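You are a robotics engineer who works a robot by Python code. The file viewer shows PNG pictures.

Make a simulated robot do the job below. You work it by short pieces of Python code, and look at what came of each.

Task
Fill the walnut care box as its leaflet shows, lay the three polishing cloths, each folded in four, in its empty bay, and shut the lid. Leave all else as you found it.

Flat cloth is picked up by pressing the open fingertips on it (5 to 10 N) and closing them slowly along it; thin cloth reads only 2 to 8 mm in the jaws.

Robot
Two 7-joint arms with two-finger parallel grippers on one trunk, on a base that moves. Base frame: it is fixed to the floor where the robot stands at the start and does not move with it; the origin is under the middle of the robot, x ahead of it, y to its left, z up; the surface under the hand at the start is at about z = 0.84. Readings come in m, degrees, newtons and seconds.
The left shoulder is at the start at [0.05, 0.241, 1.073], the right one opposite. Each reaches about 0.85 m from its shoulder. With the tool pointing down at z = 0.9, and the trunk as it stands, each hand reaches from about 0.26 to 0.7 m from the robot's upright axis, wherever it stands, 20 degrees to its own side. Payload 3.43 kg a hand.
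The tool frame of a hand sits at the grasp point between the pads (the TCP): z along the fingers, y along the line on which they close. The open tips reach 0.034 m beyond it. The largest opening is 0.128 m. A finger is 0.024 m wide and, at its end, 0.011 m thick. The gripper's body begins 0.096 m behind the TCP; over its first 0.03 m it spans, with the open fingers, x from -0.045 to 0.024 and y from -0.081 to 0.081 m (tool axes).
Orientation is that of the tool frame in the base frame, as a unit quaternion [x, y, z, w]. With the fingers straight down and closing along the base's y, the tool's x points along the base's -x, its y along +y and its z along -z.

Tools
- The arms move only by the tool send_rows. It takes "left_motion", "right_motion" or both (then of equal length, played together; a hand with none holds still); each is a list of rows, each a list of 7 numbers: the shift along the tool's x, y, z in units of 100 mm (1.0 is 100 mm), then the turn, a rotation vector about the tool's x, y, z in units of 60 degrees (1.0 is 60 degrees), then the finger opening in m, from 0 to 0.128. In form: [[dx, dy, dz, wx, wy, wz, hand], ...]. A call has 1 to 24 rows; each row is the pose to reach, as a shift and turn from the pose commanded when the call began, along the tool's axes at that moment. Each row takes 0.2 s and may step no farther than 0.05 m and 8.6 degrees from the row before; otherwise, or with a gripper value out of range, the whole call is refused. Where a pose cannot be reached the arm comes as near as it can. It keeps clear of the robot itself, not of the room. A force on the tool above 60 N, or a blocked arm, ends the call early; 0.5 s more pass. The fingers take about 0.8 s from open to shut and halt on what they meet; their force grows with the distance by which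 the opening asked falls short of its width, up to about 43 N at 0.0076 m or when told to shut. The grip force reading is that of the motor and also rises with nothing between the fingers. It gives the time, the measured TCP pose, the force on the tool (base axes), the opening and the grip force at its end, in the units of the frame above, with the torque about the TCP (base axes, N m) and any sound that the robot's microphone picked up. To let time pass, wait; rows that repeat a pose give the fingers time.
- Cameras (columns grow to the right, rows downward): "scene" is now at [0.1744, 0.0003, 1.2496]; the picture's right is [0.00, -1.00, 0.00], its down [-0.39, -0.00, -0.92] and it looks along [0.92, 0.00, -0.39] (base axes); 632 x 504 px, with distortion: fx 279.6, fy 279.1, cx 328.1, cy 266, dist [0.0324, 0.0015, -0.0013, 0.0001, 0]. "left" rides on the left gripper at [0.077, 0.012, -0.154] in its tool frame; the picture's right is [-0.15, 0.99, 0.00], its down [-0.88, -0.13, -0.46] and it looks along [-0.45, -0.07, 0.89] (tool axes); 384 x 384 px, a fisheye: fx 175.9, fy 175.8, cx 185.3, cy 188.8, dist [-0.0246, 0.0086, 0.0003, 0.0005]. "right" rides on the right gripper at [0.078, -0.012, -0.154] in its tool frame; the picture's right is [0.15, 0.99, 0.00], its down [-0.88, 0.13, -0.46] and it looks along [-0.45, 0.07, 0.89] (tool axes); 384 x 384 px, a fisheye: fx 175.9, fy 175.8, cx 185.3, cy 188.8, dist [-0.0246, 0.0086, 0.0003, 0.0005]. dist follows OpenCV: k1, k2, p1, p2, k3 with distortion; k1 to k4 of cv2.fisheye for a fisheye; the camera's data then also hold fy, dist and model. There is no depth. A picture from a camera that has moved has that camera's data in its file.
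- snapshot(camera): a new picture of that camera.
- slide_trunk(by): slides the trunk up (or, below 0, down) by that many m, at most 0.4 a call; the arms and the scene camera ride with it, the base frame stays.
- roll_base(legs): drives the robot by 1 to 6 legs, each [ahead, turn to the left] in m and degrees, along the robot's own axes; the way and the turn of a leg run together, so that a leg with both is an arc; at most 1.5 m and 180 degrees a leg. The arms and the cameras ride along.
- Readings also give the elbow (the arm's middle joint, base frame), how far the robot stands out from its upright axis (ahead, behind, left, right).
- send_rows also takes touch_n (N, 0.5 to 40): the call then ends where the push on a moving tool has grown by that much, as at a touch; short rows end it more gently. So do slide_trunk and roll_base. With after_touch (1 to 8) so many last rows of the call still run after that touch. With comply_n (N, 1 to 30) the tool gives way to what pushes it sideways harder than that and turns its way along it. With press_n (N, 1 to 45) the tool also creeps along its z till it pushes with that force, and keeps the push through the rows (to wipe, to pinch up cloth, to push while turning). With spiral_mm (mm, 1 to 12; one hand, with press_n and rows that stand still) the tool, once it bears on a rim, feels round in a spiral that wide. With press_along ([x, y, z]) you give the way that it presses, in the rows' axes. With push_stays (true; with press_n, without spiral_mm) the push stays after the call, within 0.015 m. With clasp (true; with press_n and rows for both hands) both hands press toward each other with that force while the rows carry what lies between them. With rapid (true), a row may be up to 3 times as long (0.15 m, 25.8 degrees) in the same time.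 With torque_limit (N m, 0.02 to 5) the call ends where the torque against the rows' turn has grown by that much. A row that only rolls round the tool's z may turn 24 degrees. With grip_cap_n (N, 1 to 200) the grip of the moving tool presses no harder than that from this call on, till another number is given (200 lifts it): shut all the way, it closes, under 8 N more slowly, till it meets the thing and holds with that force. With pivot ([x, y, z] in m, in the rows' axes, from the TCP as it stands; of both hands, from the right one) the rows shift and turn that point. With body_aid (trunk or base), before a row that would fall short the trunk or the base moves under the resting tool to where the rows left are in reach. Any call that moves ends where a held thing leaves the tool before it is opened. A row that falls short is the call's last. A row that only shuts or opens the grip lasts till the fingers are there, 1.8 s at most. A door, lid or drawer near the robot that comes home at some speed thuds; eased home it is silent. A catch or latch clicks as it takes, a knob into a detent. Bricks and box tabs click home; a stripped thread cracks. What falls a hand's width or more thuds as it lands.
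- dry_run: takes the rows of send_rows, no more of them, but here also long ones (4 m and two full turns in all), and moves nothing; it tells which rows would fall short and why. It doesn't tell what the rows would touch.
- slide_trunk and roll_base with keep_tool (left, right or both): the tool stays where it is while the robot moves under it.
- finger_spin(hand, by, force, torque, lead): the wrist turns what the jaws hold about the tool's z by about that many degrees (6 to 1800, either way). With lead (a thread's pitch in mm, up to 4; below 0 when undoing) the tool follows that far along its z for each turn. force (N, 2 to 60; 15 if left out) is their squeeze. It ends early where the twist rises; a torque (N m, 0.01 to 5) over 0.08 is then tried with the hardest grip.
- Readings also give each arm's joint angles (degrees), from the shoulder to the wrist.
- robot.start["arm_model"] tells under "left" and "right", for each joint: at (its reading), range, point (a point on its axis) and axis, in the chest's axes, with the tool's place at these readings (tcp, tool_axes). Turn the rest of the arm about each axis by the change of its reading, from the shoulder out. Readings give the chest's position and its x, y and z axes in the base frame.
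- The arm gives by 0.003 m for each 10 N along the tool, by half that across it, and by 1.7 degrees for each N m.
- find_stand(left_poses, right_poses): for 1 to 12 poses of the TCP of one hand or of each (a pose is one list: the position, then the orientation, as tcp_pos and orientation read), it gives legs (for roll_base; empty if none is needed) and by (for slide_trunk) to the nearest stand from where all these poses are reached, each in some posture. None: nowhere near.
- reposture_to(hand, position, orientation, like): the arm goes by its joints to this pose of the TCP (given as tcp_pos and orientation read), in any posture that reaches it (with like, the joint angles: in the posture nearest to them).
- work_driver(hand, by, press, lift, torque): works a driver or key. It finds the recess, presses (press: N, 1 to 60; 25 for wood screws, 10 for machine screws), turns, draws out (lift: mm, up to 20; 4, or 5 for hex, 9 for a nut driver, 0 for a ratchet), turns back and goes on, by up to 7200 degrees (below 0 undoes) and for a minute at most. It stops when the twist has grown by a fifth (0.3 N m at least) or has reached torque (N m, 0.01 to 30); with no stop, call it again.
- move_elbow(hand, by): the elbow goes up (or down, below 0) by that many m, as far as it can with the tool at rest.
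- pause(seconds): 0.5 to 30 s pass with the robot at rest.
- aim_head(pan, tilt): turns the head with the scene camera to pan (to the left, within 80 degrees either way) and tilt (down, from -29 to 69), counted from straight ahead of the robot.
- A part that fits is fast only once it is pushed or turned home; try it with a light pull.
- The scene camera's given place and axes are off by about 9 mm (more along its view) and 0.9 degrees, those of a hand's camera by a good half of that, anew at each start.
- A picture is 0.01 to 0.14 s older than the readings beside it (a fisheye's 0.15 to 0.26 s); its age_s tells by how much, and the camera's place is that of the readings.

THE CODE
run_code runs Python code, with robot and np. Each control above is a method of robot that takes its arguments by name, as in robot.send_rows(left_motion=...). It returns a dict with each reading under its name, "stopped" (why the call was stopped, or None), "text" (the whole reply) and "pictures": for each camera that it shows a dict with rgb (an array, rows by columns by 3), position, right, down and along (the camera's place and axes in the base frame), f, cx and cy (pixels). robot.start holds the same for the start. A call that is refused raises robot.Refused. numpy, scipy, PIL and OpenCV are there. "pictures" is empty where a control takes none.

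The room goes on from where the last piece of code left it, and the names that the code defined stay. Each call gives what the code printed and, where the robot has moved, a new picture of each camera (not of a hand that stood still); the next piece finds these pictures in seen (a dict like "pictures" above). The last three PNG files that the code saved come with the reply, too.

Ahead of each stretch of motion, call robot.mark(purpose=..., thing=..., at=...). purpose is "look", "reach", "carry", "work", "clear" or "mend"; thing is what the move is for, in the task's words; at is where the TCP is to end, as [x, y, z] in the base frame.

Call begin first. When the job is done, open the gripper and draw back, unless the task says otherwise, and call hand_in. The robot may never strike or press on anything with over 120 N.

Request:
begin()

```text
The code runs in /workdir/runs/start0.
time: 0.0
left_tcp_pos: [0.3707, 0.0443, 1.1567]
left_orientation: [-0.002, 1.0, -0.002, 0.0]
left_ft_force: [0.0, 0.0, 0.0]
left_torque: [0.0, 0.0, 0.0]
left_width: 0.1281
left_finger_force: 0.0
left_joint angles: [150.4, 12.7, -112.9, 79.9, -32.2, 97.5, -121.2]
left_elbow: [0.208, 0.292, 1.336]
right_tcp_pos: [0.4094, -0.3099, 1.22]
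right_orientation: [0.0, 1.0, 0.0, -0.001]
right_ft_force: [0.0, 0.0, 0.0]
right_torque: [0.0, 0.0, 0.0]
right_width: 0.1281
right_finger_force: 0.0
right_joint angles: [-20.9, 146.6, 46.4, 67.4, -42.3, 114.6, -157.5]
right_elbow: [0.158, -0.399, 1.318]
trunk travel left (down, up): [-0.245, 0.157]
robot x, y, heading: [-0.0017, 0.0022, 0.2]
stands out: [0.45, 0.28, 0.36, 0.47]
chest position: [0.0, 0.0, 1.0733]
chest axes: [[1.0, 0.0, 0.0], [0.0, 1.0, 0.0], [0.0, 0.0, 1.0]]
head pan, tilt: [0.2, 23.2]
at 0 s; pictures: scene, right, left
```

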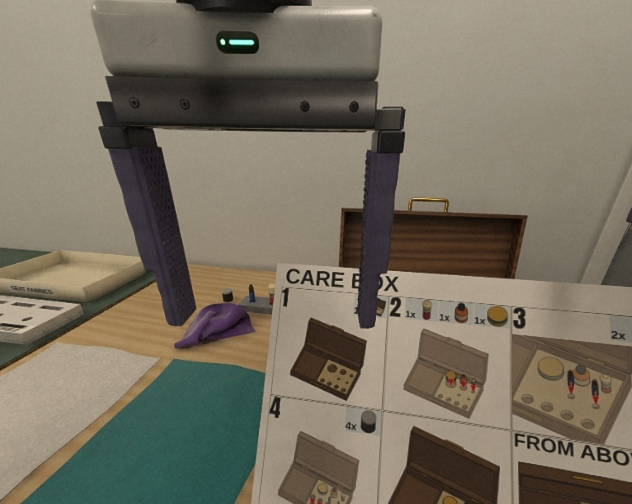

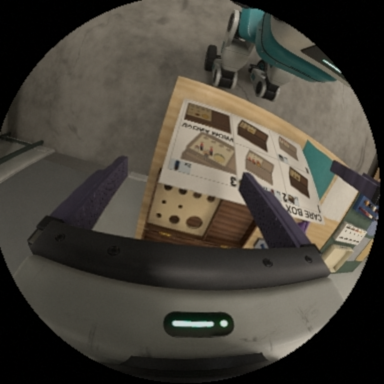

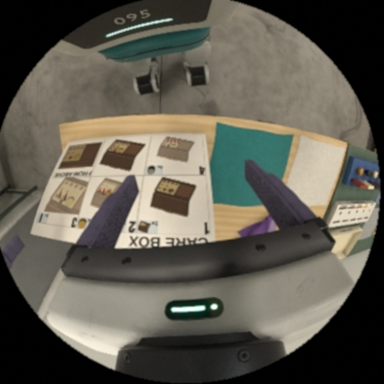

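```python
import cv2, os, json
from PIL import Image
print(os.getcwd())
print({k:(v if k not in('pictures',) else '...') for k,v in robot.start.items()})
for k,v in robot.start['pictures'].items():
    print(k,{a:(b if a!='rgb' else b.shape) for a,b in v.items()})
def save(pic,name,scale=2,crop=None,rot=False):
    im=pic['rgb'] if isinstance(pic,dict) else pic
    if crop: im=im[crop[1]:crop[3],crop[0]:crop[2]]
    im=cv2.resize(im,None,fx=scale,fy=scale,interpolation=cv2.INTER_CUBIC)
    if rot: im=im[::-1,::-1]
    Image.fromarray(np.ascontiguousarray(im)).save(name)
P=robot.start['pictures']
save(P['scene'],'s.png',2); save(P['left'],'l.png',3,rot=True); save(P['right'],'r.png',3,rot=True)
print([m for m in dir(robot) if not m.startswith('_')])
```

```text
/workdir/runs/start0
{'stopped': None, 'text': 'time: 0.0\nleft_tcp_pos: [0.3707, 0.0443, 1.1567]\nleft_orientation: [-0.002, 1.0, -0.002, 0.0]\nleft_ft_force: [0.0, 0.0, 0.0]\nleft_torque: [0.0, 0.0, 0.0]\nleft_width: 0.1281\nleft_finger_force: 0.0\nleft_joint angles: [150.4, 12.7, -112.9, 79.9, -32.2, 97.5, -121.2]\nleft_elbow: [0.208, 0.292, 1.336]\nright_tcp_pos: [0.4094, -0.3099, 1.22]\nright_orientation: [0.0, 1.0, 0.0, -0.001]\nright_ft_force: [0.0, 0.0, 0.0]\nright_torque: [0.0, 0.0, 0.0]\nright_width: 0.1281\nright_finger_force: 0.0\nright_joint angles: [-20.9, 146.6, 46.4, 67.4, -42.3, 114.6, -157.5]\nright_elbow: [0.158, -0.399, 1.318]\ntrunk travel left (down, up): [-0.245, 0.157]\nrobot x, y, heading: [-0.0017, 0.0022, 0.2]\nstands out: [0.45, 0.28, 0.36, 0.47]\nchest position: [0.0, 0.0, 1.0733]\nchest axes: [[1.0, 0.0, 0.0], [0.0, 1.0, 0.0], [0.0, 0.0, 1.0]]\nhead pan, tilt: [0.2, 23.2]', 'time': 0.0, 'left_tcp_pos': [0.3707, 0.0443, 1.1567], 'left_orientation': [-0.002, 1.0, -0.002, 0.0], 'left_ft_force':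 [0.0, 0.0, 0.0], 'left_torque': [0.0, 0.0, 0.0], 'left_width': 0.1281, 'left_finger_force': 0.0, 'left_joint angles': [150.4, 12.7, -112.9, 79.9, -32.2, 97.5, -121.2], 'left_elbow': [0.208, 0.292, 1.336], 'right_tcp_pos': [0.4094, -0.3099, 1.22], 'right_orientation': [0.0, 1.0, 0.0, -0.001], 'right_ft_force': [0.0, 0.0, 0.0], 'right_torque': [0.0, 0.0, 0.0], 'right_width': 0.1281, 'right_finger_force': 0.0, 'right_joint angles': [-20.9, 146.6, 46.4, 67.4, -42.3, 114.6, -157.5], 'right_elbow': [0.158, -0.399, 1.318], 'trunk travel left (down, up)': [-0.245, 0.157], 'robot x, y, heading': [-0.0017, 0.0022, 0.2], 'stands out': [0.45, 0.28, 0.36, 0.47], 'chest position': [0.0, 0.0, 1.0733], 'chest axes': [[1.0, 0.0, 0.0], [0.0, 1.0, 0.0], [0.0, 0.0, 1.0]], 'head pan, tilt': [0.2, 23.2], 'pictures': '...', 'arm_model': {'left': {'at': [150.4, 12.74, -112.85, 79.91, -32.18, 97.52, -121.19], 'range': [[-66.0, 170.0], [-23.0, 147.0], [-147.0, 147.0], [2.0, 144.0], [-164.0, 164.0], [-115.0, 115.0], [-172.0, 172.0]], 'point': [[0.05, 0.1767, 0.0], [0.05, 0.2411, 0.0], [0.0948, 0.2617, 0.0789], [0.2081, 0.2915, 0.2626], [0.2655, 0.2178, 0.2922], [0.3707, 0.0451, 0.3195], [0.3707, 0.0449, 0.2645]], 'axis': [[0.0, -1.0, 0.0], [-0.8695, 0.0, 0.4939], [-0.4817, -0.2205, -0.8481], [0.759, 0.3788, -0.5295], [-0.5156, 0.8463, -0.1336], [0.8541, 0.5201, -0.002], [0.0003, 0.0034, 1.0]], 'slides': [False, False, False, False, False, False, False], 'tcp': [0.3707, 0.0443, 0.0835], 'tool_axes': [[-1.0, -0.0026, 0.0003], [-0.0026, 1.0, -0.0034], [-0.0003, -0.0034, -1.0]]}, 'right': {'at': [-20.9, 146.64, 46.42, 67.41, -42.29, 114.64, -157.51], 'range': [[-66.0, 170.0], [-23.0, 147.0], [-147.0, 147.0], [2.0, 144.0], [-164.0, 164.0], [-115.0, 115.0], [-172.0, 172.0]], 'point': [[0.05, -0.1768, 0.0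], [0.05, -0.2412, 0.0], [0.0777, -0.2923, 0.0726], [0.1581, -0.3995, 0.2444], [0.2382, -0.3809, 0.2978], [0.4096, -0.3101, 0.3827], [0.4096, -0.31, 0.3277]], 'axis': [[0.0, -1.0, 0.0], [-0.9342, 0.0, 0.3568], [0.298, -0.5498, 0.7803], [-0.5415, 0.5758, 0.6125], [0.8402, 0.3474, 0.4163], [-0.3825, 0.9239, 0.001], [-0.0011, 0.0007, -1.0]], 'slides': [False, False, False, False, False, False, False], 'tcp': [0.4094, -0.3099, 0.1467], 'tool_axes': [[-1.0, -0.0001, 0.0011], [-0.0001, 1.0, 0.0007], [-0.0011, 0.0007, -1.0]]}}}
scene {'position': array([1.7440e-01, 3.0000e-04, 1.2496e+00]), 'right': array([ 0.0033, -1.    ,  0.    ]), 'down': array([-0.3933, -0.0013, -0.9194]), 'along': array([ 0.9194,  0.003 , -0.3933]), 'f': 279.6, 'cx': 328.1, 'cy': 266.0, 'fy': 279.1, 'dist': array([ 0.0324,  0.0015, -0.0013,  0.0001,  0.    ]), 'model': 'radial', 'age_s': 0.034, 'rgb': (504, 632, 3)}
right {'position': array([ 0.3324, -0.3221,  1.3749]), 'right': array([-1.474e-01,  9.891e-01, -1.000e-04]), 'down': array([0.8806, 0.1312, 0.4554]), 'along': array([ 0.4503,  0.067 , -0.8904]), 'f': 175.9, 'cx': 185.3, 'cy': 188.8, 'fy': 175.8, 'dist': array([-0.0246,  0.0086,  0.0003,  0.0005]), 'model': 'fisheye', 'age_s': 0.171, 'rgb': (384, 384, 3)}
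left {'position': array([0.2937, 0.0568, 1.311 ]), 'right': array([ 0.1427,  0.9898, -0.004 ]), 'down': array([ 0.8808, -0.125 ,  0.4566]), 'along': array([ 0.4515, -0.0688, -0.8896]), 'f': 175.9, 'cx': 185.3, 'cy': 188.8, 'fy': 175.8, 'dist': array([-0.0246,  0.0086,  0.0003,  0.0005]), 'model': 'fisheye', 'age_s': 0.206, 'rgb': (384, 384, 3)}
['Refused', 'start']
at 0 s; pictures: s.png, l.png, r.png
```

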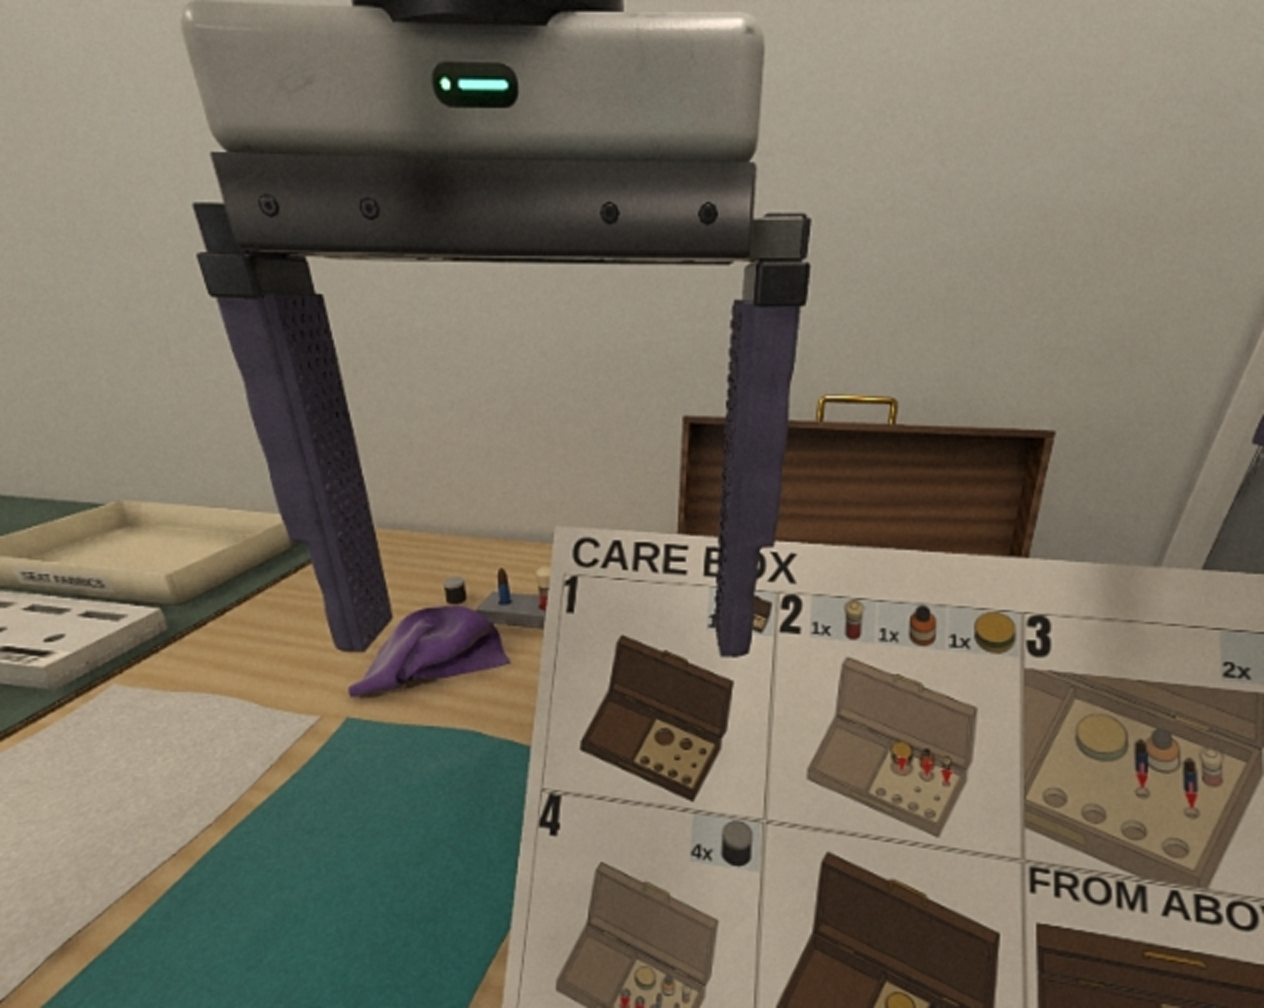

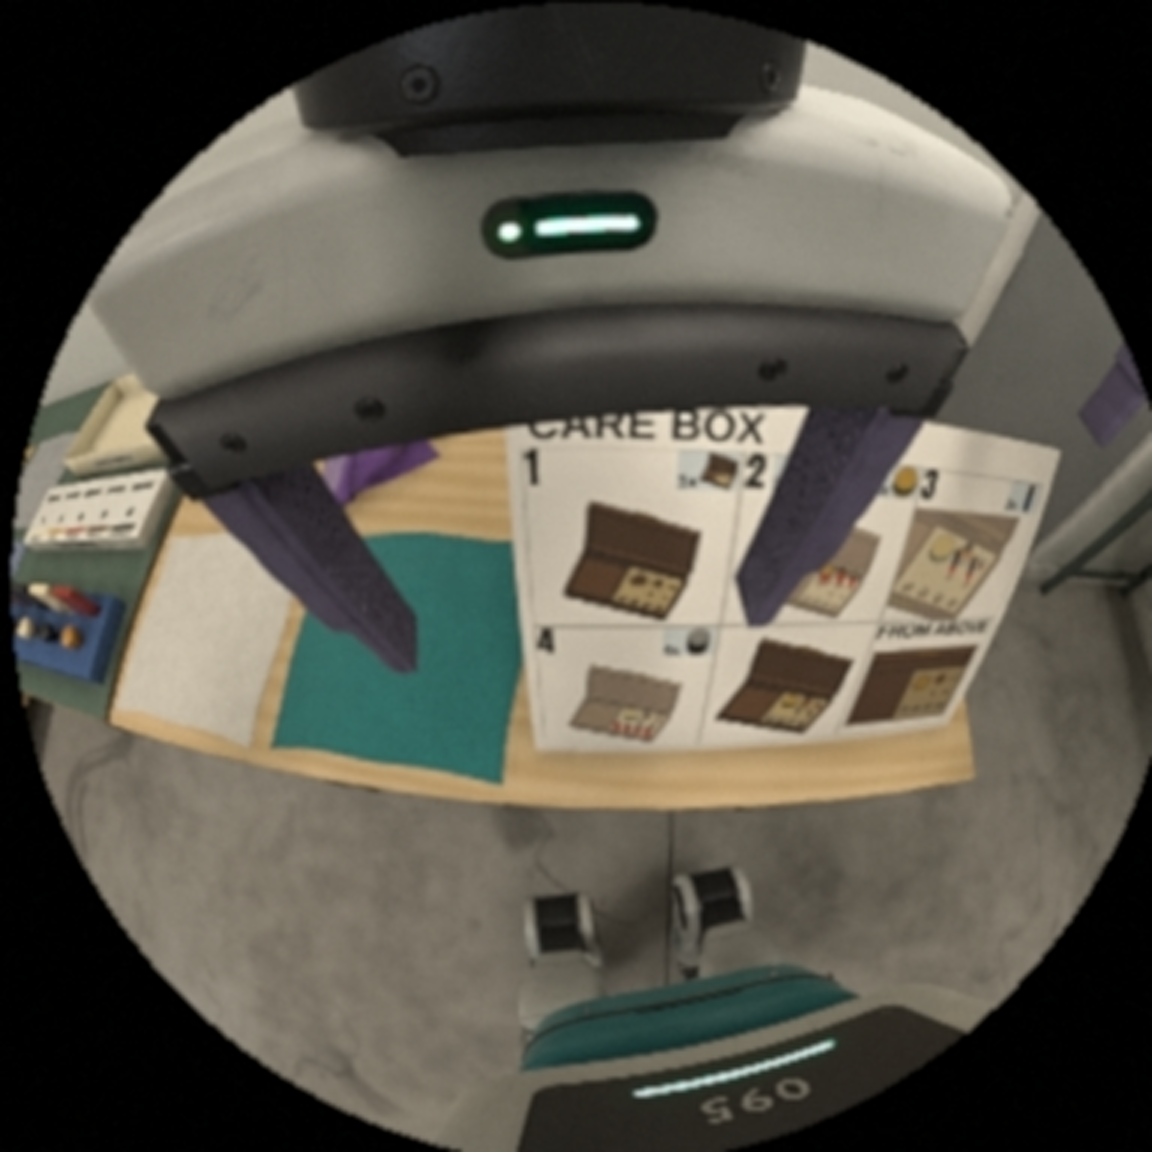

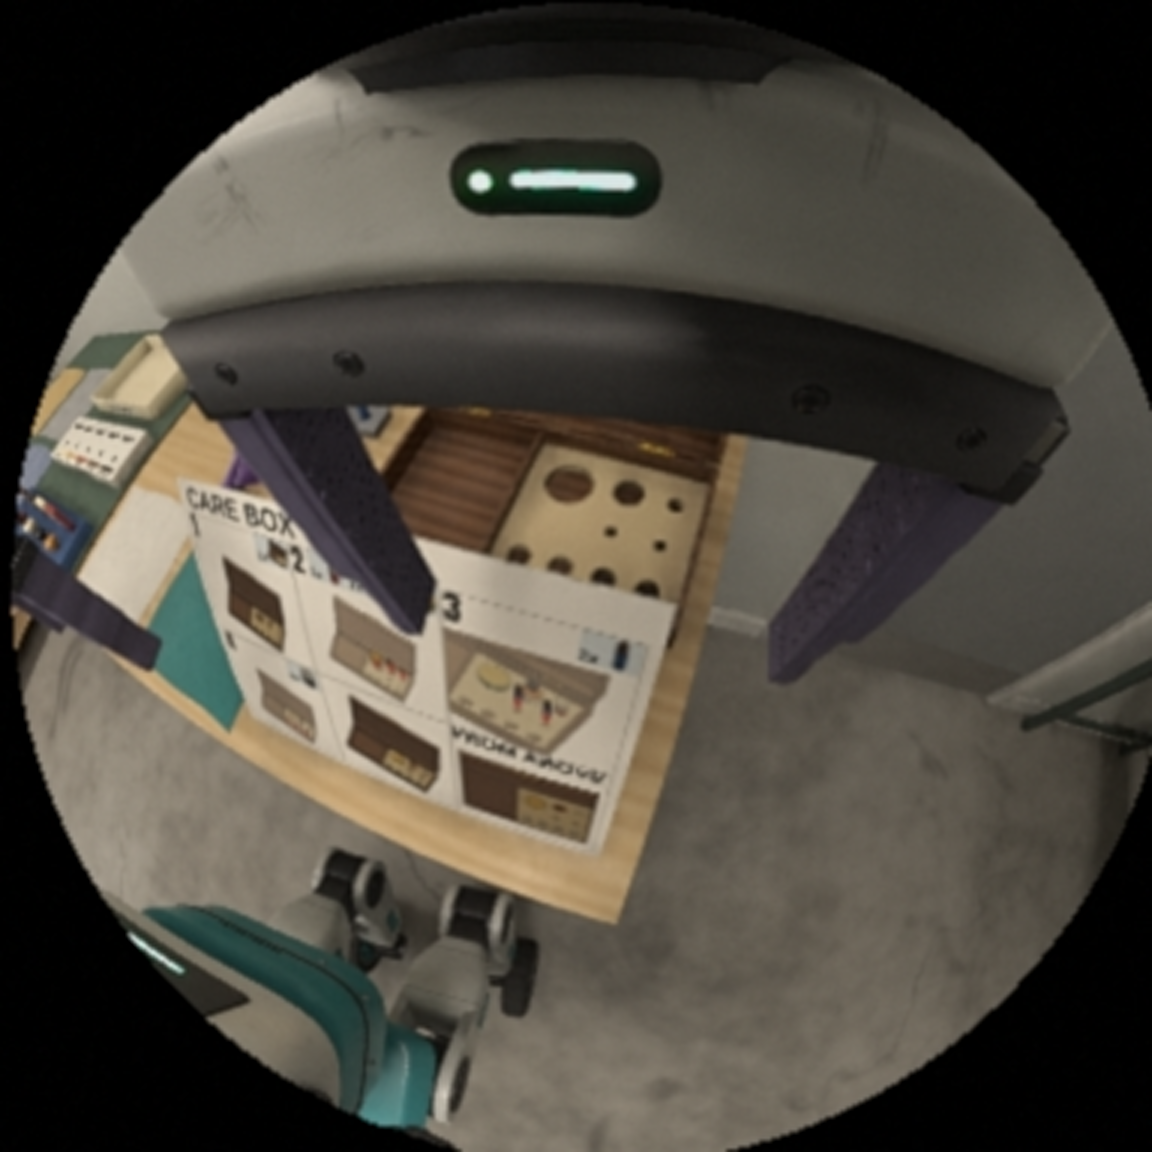

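```python
from scipy.spatial.transform import Rotation as R, Slerp
np.set_printoptions(precision=4,suppress=True)
S={'last':robot.start}
PICS={}
def keep(name,pic):
    PICS[name]=pic
    import pickle; pickle.dump(pic,open(name+'.pkl','wb'))
def snap(cam,name=None):
    r=robot.snapshot(camera=cam); p=r['pictures'][cam]
    if name: keep(name,p)
    return p
def K(p): return np.array([[p['f'],0,p['cx']],[0,p['fy'],p['cy']],[0,0,1.]])
def Rm(p): 
    M=np.array([p['right'],p['down'],p['along']],float).T
    U,_,Vt=np.linalg.svd(M); return U@Vt
def ray(p,uv):
    uv=np.array(uv,float).reshape(-1,1,2)
    if p['model']=='fisheye':
        x=(uv[:,0,0]-p['cx'])/p['f']; y=(uv[:,0,1]-p['cy'])/p['fy']; td=np.hypot(x,y)+1e-12; k=p['dist']; t=td.copy()
        for _ in range(20): t=td/(1+k[0]*t**2+k[1]*t**4+k[2]*t**6+k[3]*t**8)
        d=np.stack([np.sin(t)*x/td,np.sin(t)*y/td,np.cos(t)],1)
    else:
        n=cv2.undistortPoints(uv,K(p),np.array(p['dist'])).reshape(-1,2); d=np.c_[n,np.ones(len(n))]
        d/=np.linalg.norm(d,axis=1)[:,None]
    return d@Rm(p).T
def onz(p,uv,z):
    d=ray(p,uv); o=np.array(p['position']); t=(z-o[2])/d[:,2]; return o+d*t[:,None]
def proj(p,X):
    X=np.array(X,float).reshape(-1,3); c=(X-np.array(p['position']))@Rm(p)
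    k=p['dist']
    if p['model']=='fisheye':
        r=np.hypot(c[:,0],c[:,1])+1e-12; t=np.arctan2(r,c[:,2]); td=t*(1+k[0]*t**2+k[1]*t**4+k[2]*t**6+k[3]*t**8)
        return np.stack([p['cx']+p['f']*td*c[:,0]/r,p['cy']+p['fy']*td*c[:,1]/r],1)
    x=c[:,0]/c[:,2]; y=c[:,1]/c[:,2]; r2=x*x+y*y; g=1+k[0]*r2+k[1]*r2**2+k[4]*r2**3
    xd=x*g+2*k[2]*x*y+k[3]*(r2+2*x*x); yd=y*g+k[2]*(r2+2*y*y)+2*k[3]*x*y
    out=np.stack([p['cx']+p['f']*xd,p['cy']+p['fy']*yd],1); out[c[:,2]<=0]=-1e4
    return out
def tri(obs):
    A=np.zeros((3,3));b=np.zeros(3);L=[]
    for p,uv in obs:
        d=ray(p,uv)[0];o=np.array(p['position']);M=np.eye(3)-np.outer(d,d);A+=M;b+=M@o;L.append((M,o))
    X=np.linalg.solve(A,b); return X,[round(float(np.linalg.norm(M@(X-o))),4) for M,o in L]
def ortho(p,z,xr,yr,res=0.001,name=None,grid=0.05):
    xs=np.arange(xr[1],xr[0],-res); ys=np.arange(yr[1],yr[0],-res)
    Y,X=np.meshgrid(ys,xs); uv=proj(p,np.stack([X.ravel(),Y.ravel(),np.full(X.size,z)],1)).reshape(X.shape+(2,)).astype(np.float32)
    im=cv2.remap(p['rgb'],uv[...,0],uv[...,1],cv2.INTER_CUBIC)
    if grid:
        im=im.copy(); ov=im.copy()
        for x in np.arange(np.ceil(xr[0]/grid)*grid,xr[1],grid):
            v=int(round((xr[1]-x)/res)); cv2.line(ov,(0,v),(im.shape[1],v),(0,255,255),1); cv2.putText(im,'%.2f'%x,(2,v-2),0,0.4,(255,0,0),1); cv2.putText(ov,'%.2f'%x,(2,v-2),0,0.4,(255,0,0),1)
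        for y in np.arange(np.ceil(yr[0]/grid)*grid,yr[1],grid):
            u=int(round((yr[1]-y)/res)); cv2.line(ov,(u,0),(u,im.shape[0]),(0,255,255),1); cv2.putText(im,'%.2f'%y,(u+2,12),0,0.4,(255,0,0),1); cv2.putText(ov,'%.2f'%y,(u+2,12),0,0.4,(255,0,0),1)
        im=cv2.addWeighted(im,0.75,ov,0.25,0)
    if name: Image.fromarray(im).save(name)
    return im
for c in('scene','left','right'): keep('start_'+c,robot.start['pictures'][c])
robot.mark(purpose='look',thing='leaflet',at=[0.37,0.044,1.157])
r=robot.aim_head(pan=-22,tilt=46); S['last']=r
print(r['text'])
p=snap('scene','leaf'); save(p,'s.png',2)
```

```text
time: 1.3
left_tcp_pos: [0.3707, 0.0443, 1.1567]
left_orientation: [-0.002, 1.0, -0.002, 0.0]
left_ft_force: [0.1, 0.1, 0.1]
left_torque: [-0.01, 0.02, 0.0]
left_width: 0.1281
left_finger_force: 0.1
left_joint angles: [150.4, 12.7, -112.9, 79.9, -32.2, 97.5, -121.2]
left_elbow: [0.208, 0.292, 1.336]
right_tcp_pos: [0.4094, -0.3099, 1.22]
right_orientation: [0.0, 1.0, 0.0, -0.001]
right_ft_force: [0.1, -0.1, -0.1]
right_torque: [0.0, 0.02, 0.0]
right_width: 0.1281
right_finger_force: 0.1
right_joint angles: [-20.9, 146.6, 46.4, 67.4, -42.3, 114.6, -157.5]
right_elbow: [0.158, -0.4, 1.318]
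trunk travel left (down, up): [-0.245, 0.157]
robot x, y, heading: [-0.0017, 0.0022, 0.2]
stands out: [0.45, 0.28, 0.36, 0.47]
chest position: [0.0, 0.0, 1.0733]
chest axes: [[1.0, 0.0, 0.0], [0.0, 1.0, 0.0], [0.0, 0.0, 1.0]]
head pan, tilt: [-22.0, 45.9]
at 1 s; pictures: scene, s.png
```

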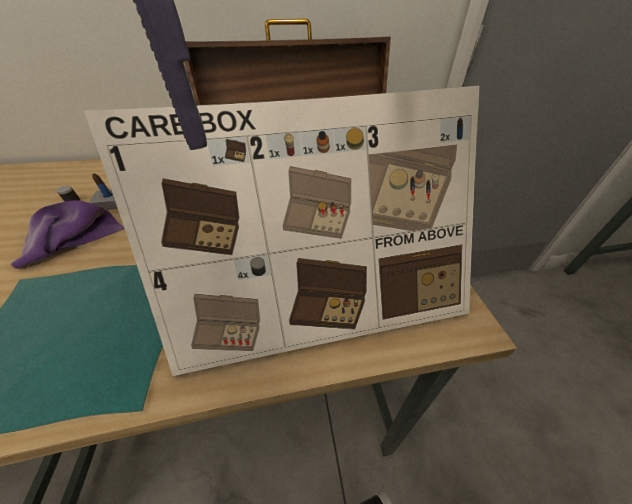

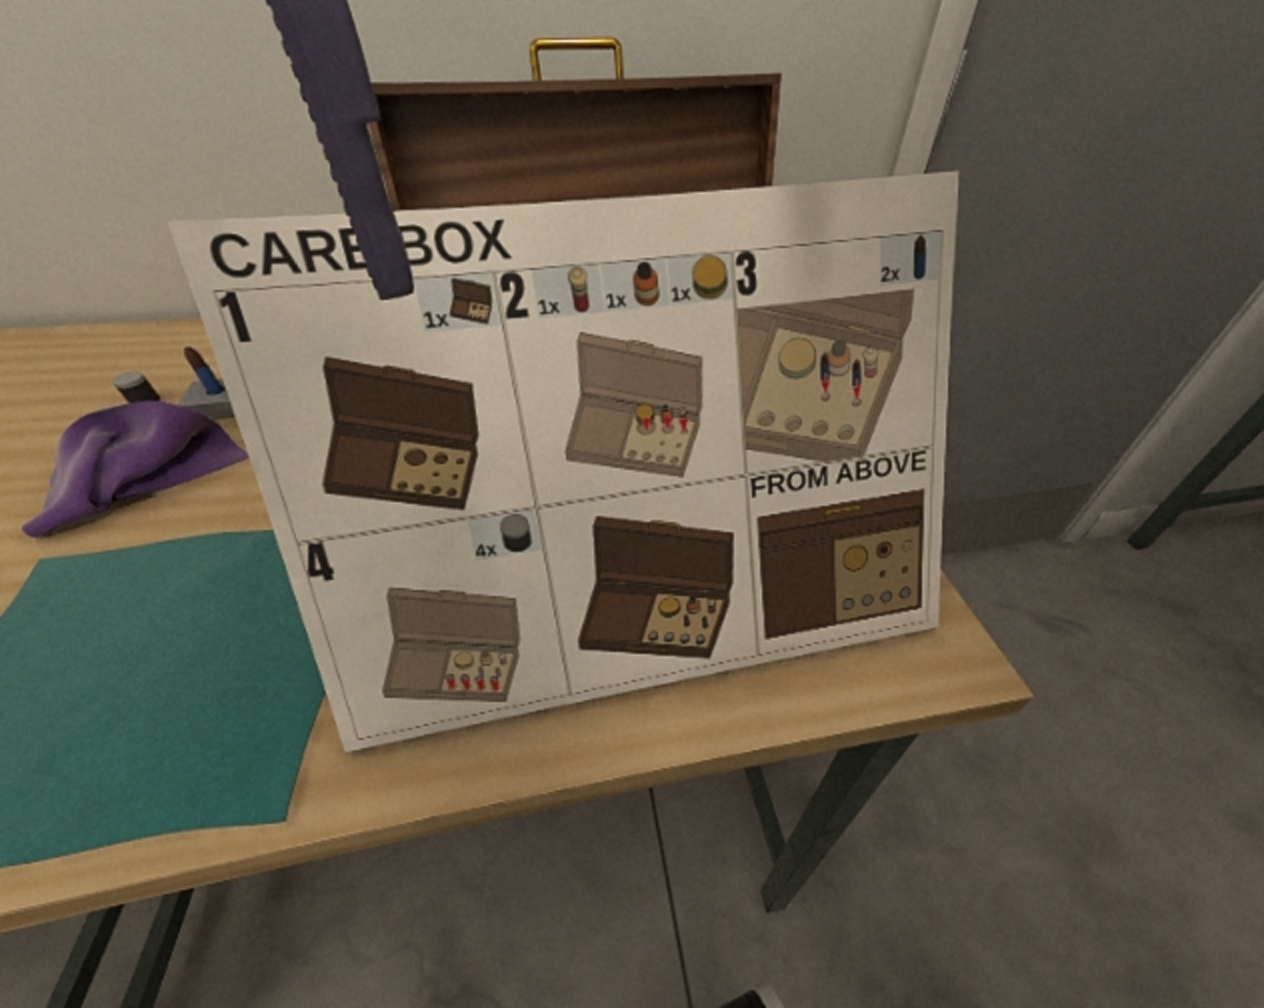

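```python
def snapn(cam,n=6,name=None):
    ps=[snap(cam) for _ in range(n)]
    p=dict(ps[-1]); p['rgb']=np.clip(np.mean([q['rgb'].astype(float) for q in ps],0)+.5,0,255).astype(np.uint8)
    if name: keep(name,p)
    return p
p=snapn('scene',8,'leaf')
def bright(im,g=0.7): return (255*(im/255.)**g).astype(np.uint8)
save(bright(p['rgb']),'a.png',6,(240,110,480,250)); save(bright(p['rgb']),'b.png',6,(270,220,480,345)); save(bright(p['rgb']),'c.png',8,(150,245,290,370))
print(robot.snapshot(camera='scene')['time'])
```

```text
Traceback (most recent call last):
  File "code3", line 10, in <module>
    print(robot.snapshot(camera='scene')['time'])
          ~~~~~~~~~~~~~~~~~~~~~~~~~~~~~~^^^^^^^^
KeyError: 'time'
at 1 s; pictures: a.png, b.png, c.png
```

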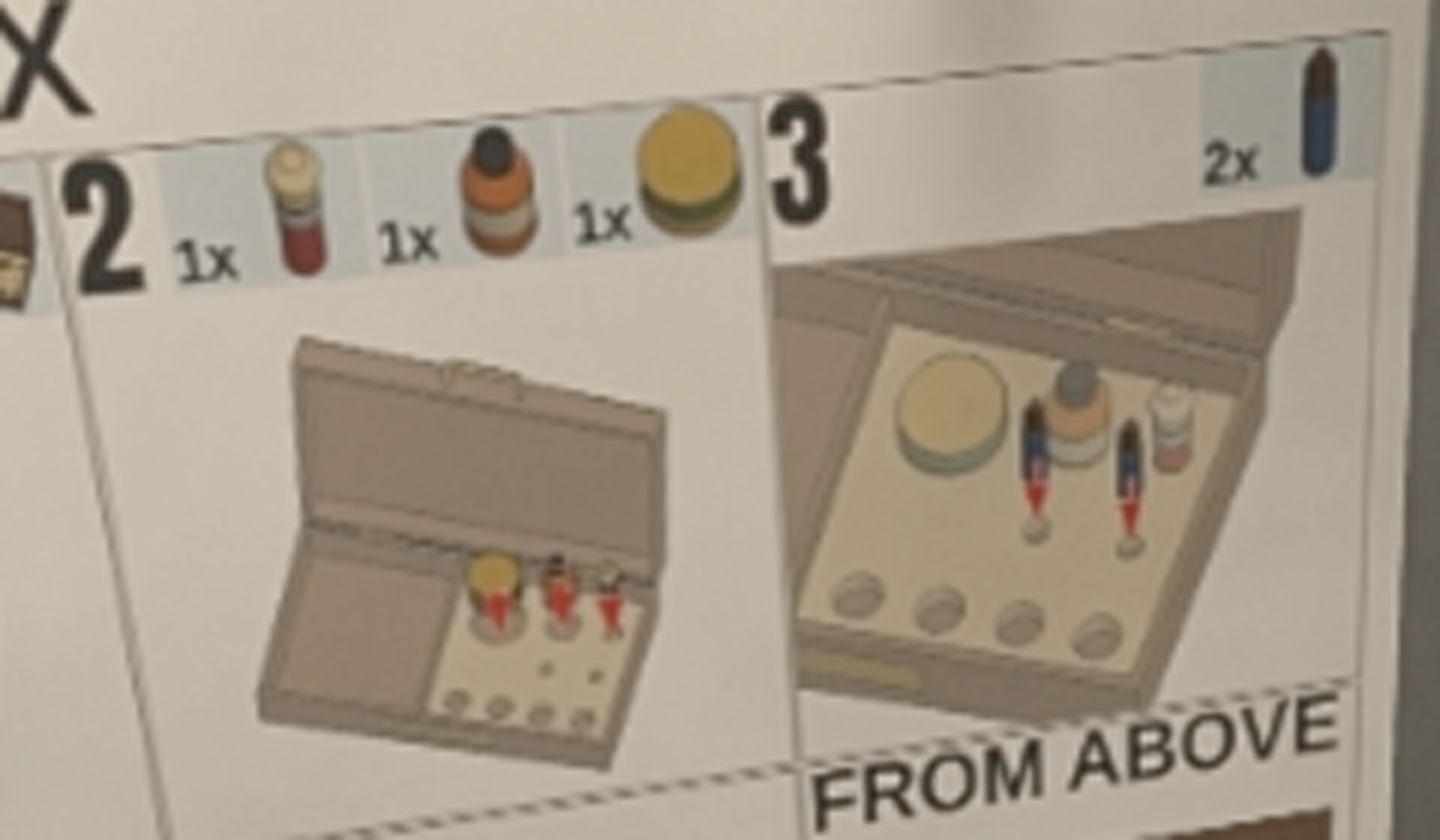

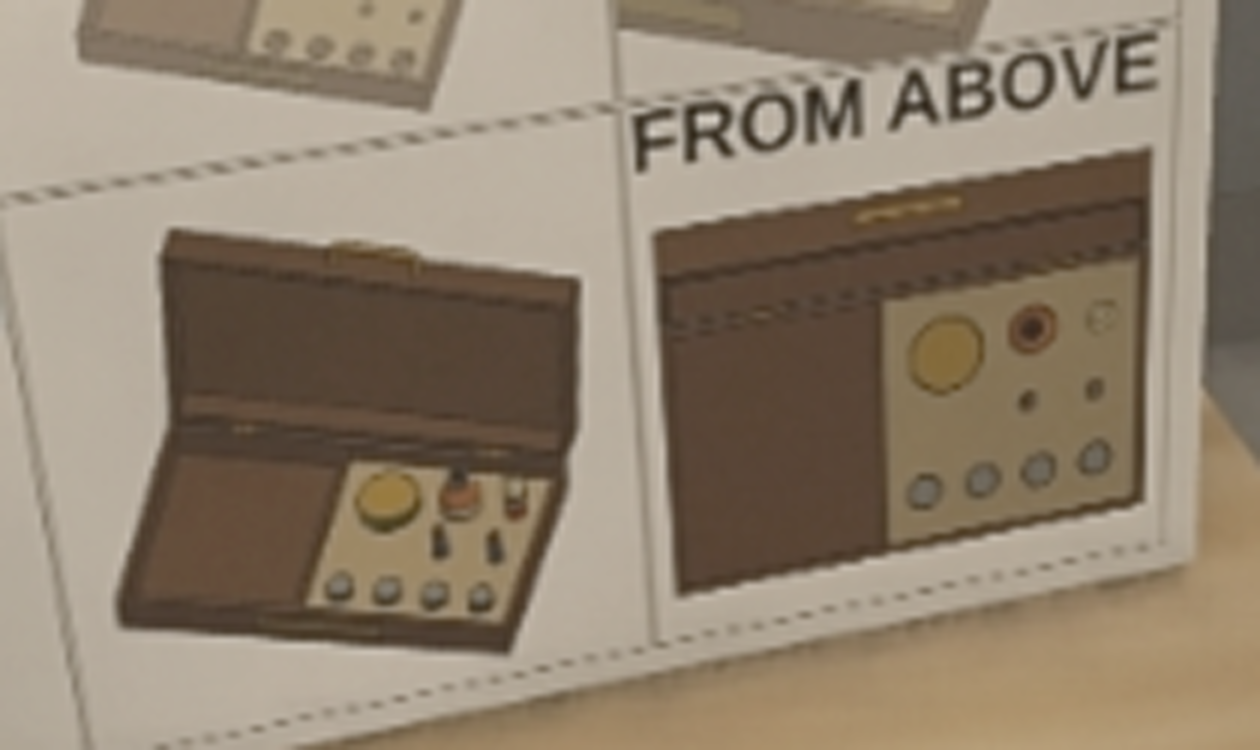

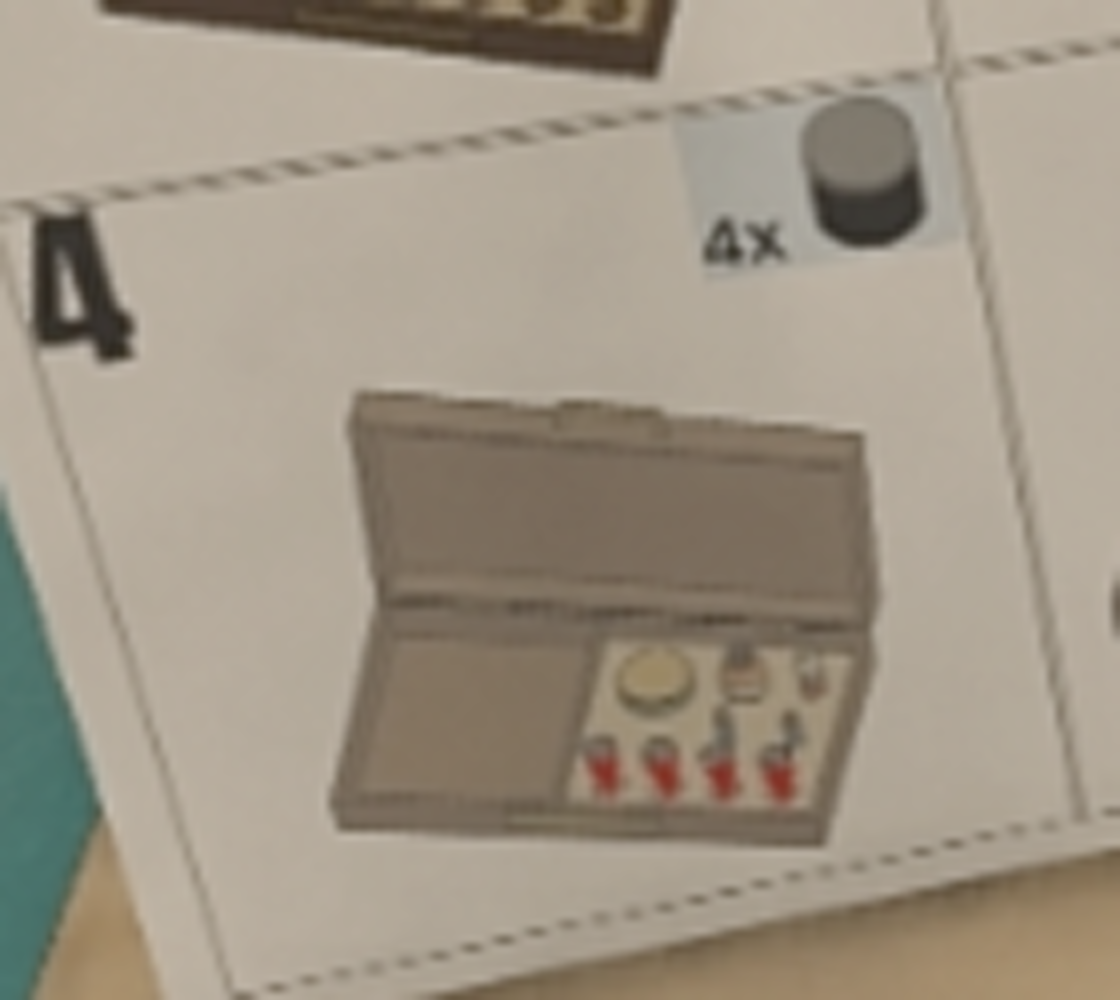

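```python
p=PICS['leaf']; s0=PICS['start_scene']; r0=PICS['start_right']; l0=PICS['start_left']
print('leaflet bottom',onz(p,[(173,375),(469,313)],0.84))
print('table corner',onz(p,[(515.5,348),(0,455),(0,164)],0.84))
def un3(u,v): return (383.5-(u+.5)/3+.0, 383.5-(v+.5)/3)
print('leaf TL',tri([(p,(84.5,110.5)),(s0,(277.5,263)),(r0,un3(178,480))]))
print('leaf TR',tri([(p,(479,85.5)),(l0,un3(1060,452)),(r0,un3(675,603))]))
print('leaf BL',tri([(p,(173,375)),(l0,un3(537,750)),(r0,un3(247,714))]))
print('table corner',tri([(p,(515.5,348)),(l0,un3(975,777)),(r0,un3(617,922))]))
print('lid TR',tri([(p,(390,37)),(s0,(527,216))]))
print('teal',onz(p,[(19,280),(143,410)],0.84), onz(s0,[(174,359),(160,358),(57,343)],0.84))
print('holes',onz(r0,[un3(570,485),un3(628,493),un3(676,505),un3(610,531),un3(660,546),un3(518,553),un3(647,590)],0.87))
ortho(l0,0.84,(0.25,0.95),(-0.5,0.9),0.0012,'a.png',0.1)
ortho(r0,0.86,(0.25,0.95),(-0.5,0.3),0.0008,'b.png',0.1)
```

```text
leaflet bottom [[ 0.3758  0.0981  0.84  ]
 [ 0.3069 -0.335   0.84  ]]
table corner [[ 0.2357 -0.3535  0.84  ]
 [ 0.3542  0.2662  0.84  ]
 [ 1.1602  0.4982  0.84  ]]
leaf TL (array([0.5118, 0.0674, 1.1125]), [0.0044, 0.0028, 0.0019])
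leaf TR (array([ 0.4609, -0.3502,  1.1082]), [0.008, 0.0069, 0.0017])
leaf BL (array([0.3681, 0.0934, 0.8552]), [0.0013, 0.0036, 0.0026])
table corner (array([ 0.241 , -0.3599,  0.8291]), [0.0039, 0.004, 0.0014])
lid TR (array([ 0.6863, -0.3608,  1.1307]), [0.0018, 0.0018])
teal [[0.6507 0.3306 0.84  ]
 [0.3438 0.1314 0.84  ]] [[0.6379 0.322  0.84  ]
 [0.6412 0.3524 0.84  ]
 [0.6929 0.6034 0.84  ]]
holes [[ 0.7157 -0.2357  0.87  ]
 [ 0.714  -0.3062  0.87  ]
 [ 0.7056 -0.3646  0.87  ]
 [ 0.6569 -0.2921  0.87  ]
 [ 0.6457 -0.3504  0.87  ]
 [ 0.6133 -0.1943  0.87  ]
 [ 0.5885 -0.3413  0.87  ]]
at 1 s; pictures: a.png, b.png
```

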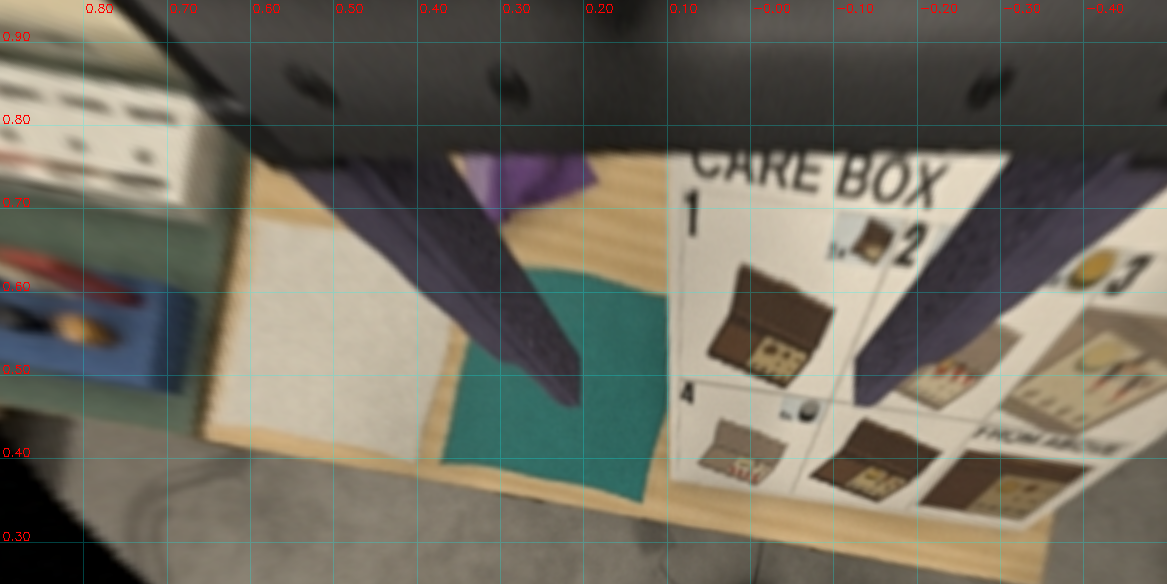

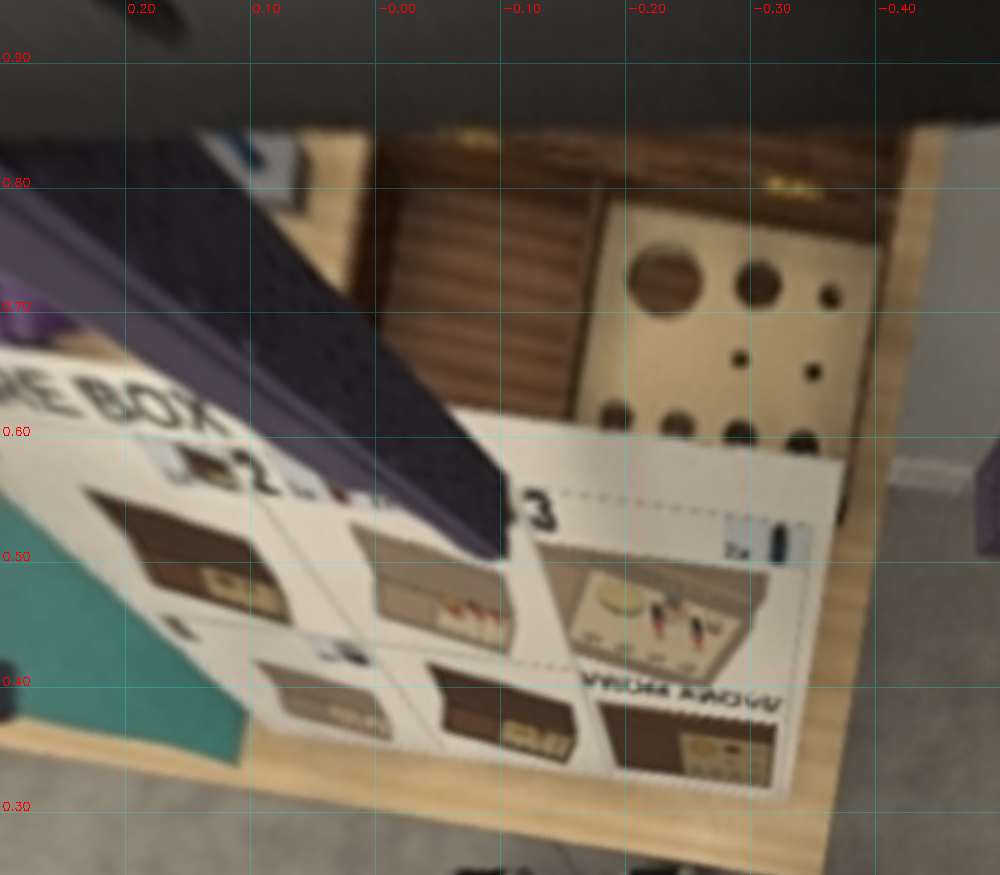

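```python
robot.mark(purpose='look',thing='parts and polishing cloths',at=[0.37,0.044,1.307])
r=robot.slide_trunk(by=0.15)
r=robot.aim_head(pan=24,tilt=42); S['last']=r
print(r['text'])
p=snapn('scene',6,'left1'); save(p,'s.png',2)
keep('l1',snapn('left',4)); keep('r1',snapn('right',4))
save(PICS['l1'],'l.png',3,rot=True); save(PICS['r1'],'r.png',3,rot=True)
```

```text
time: 5.2
left_tcp_pos: [0.3707, 0.0442, 1.3065]
left_orientation: [-0.002, 1.0, -0.002, 0.0]
left_ft_force: [0.2, 0.7, -0.4]
left_torque: [-0.29, -0.24, 0.09]
left_width: 0.1281
left_finger_force: 0.1
left_joint angles: [150.4, 12.7, -112.9, 79.9, -32.2, 97.5, -121.2]
left_elbow: [0.208, 0.291, 1.486]
right_tcp_pos: [0.4092, -0.3098, 1.3698]
right_orientation: [0.0, 1.0, 0.0, -0.001]
right_ft_force: [-0.4, 0.5, -0.3]
right_torque: [-0.06, -0.07, 0.01]
right_width: 0.1281
right_finger_force: 0.0
right_joint angles: [-20.9, 146.6, 46.5, 67.4, -42.3, 114.7, -157.5]
right_elbow: [0.158, -0.4, 1.467]
trunk travel left (down, up): [-0.395, 0.007]
robot x, y, heading: [-0.0017, 0.0022, 0.2]
stands out: [0.45, 0.28, 0.36, 0.47]
chest position: [0.0, -0.0, 1.2228]
chest axes: [[1.0, 0.0, 0.0], [0.0, 1.0, 0.0], [0.0, 0.0, 1.0]]
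head pan, tilt: [23.9, 42.1]
at 5 s; pictures: scene, right, left, s.png, l.png, r.png
```

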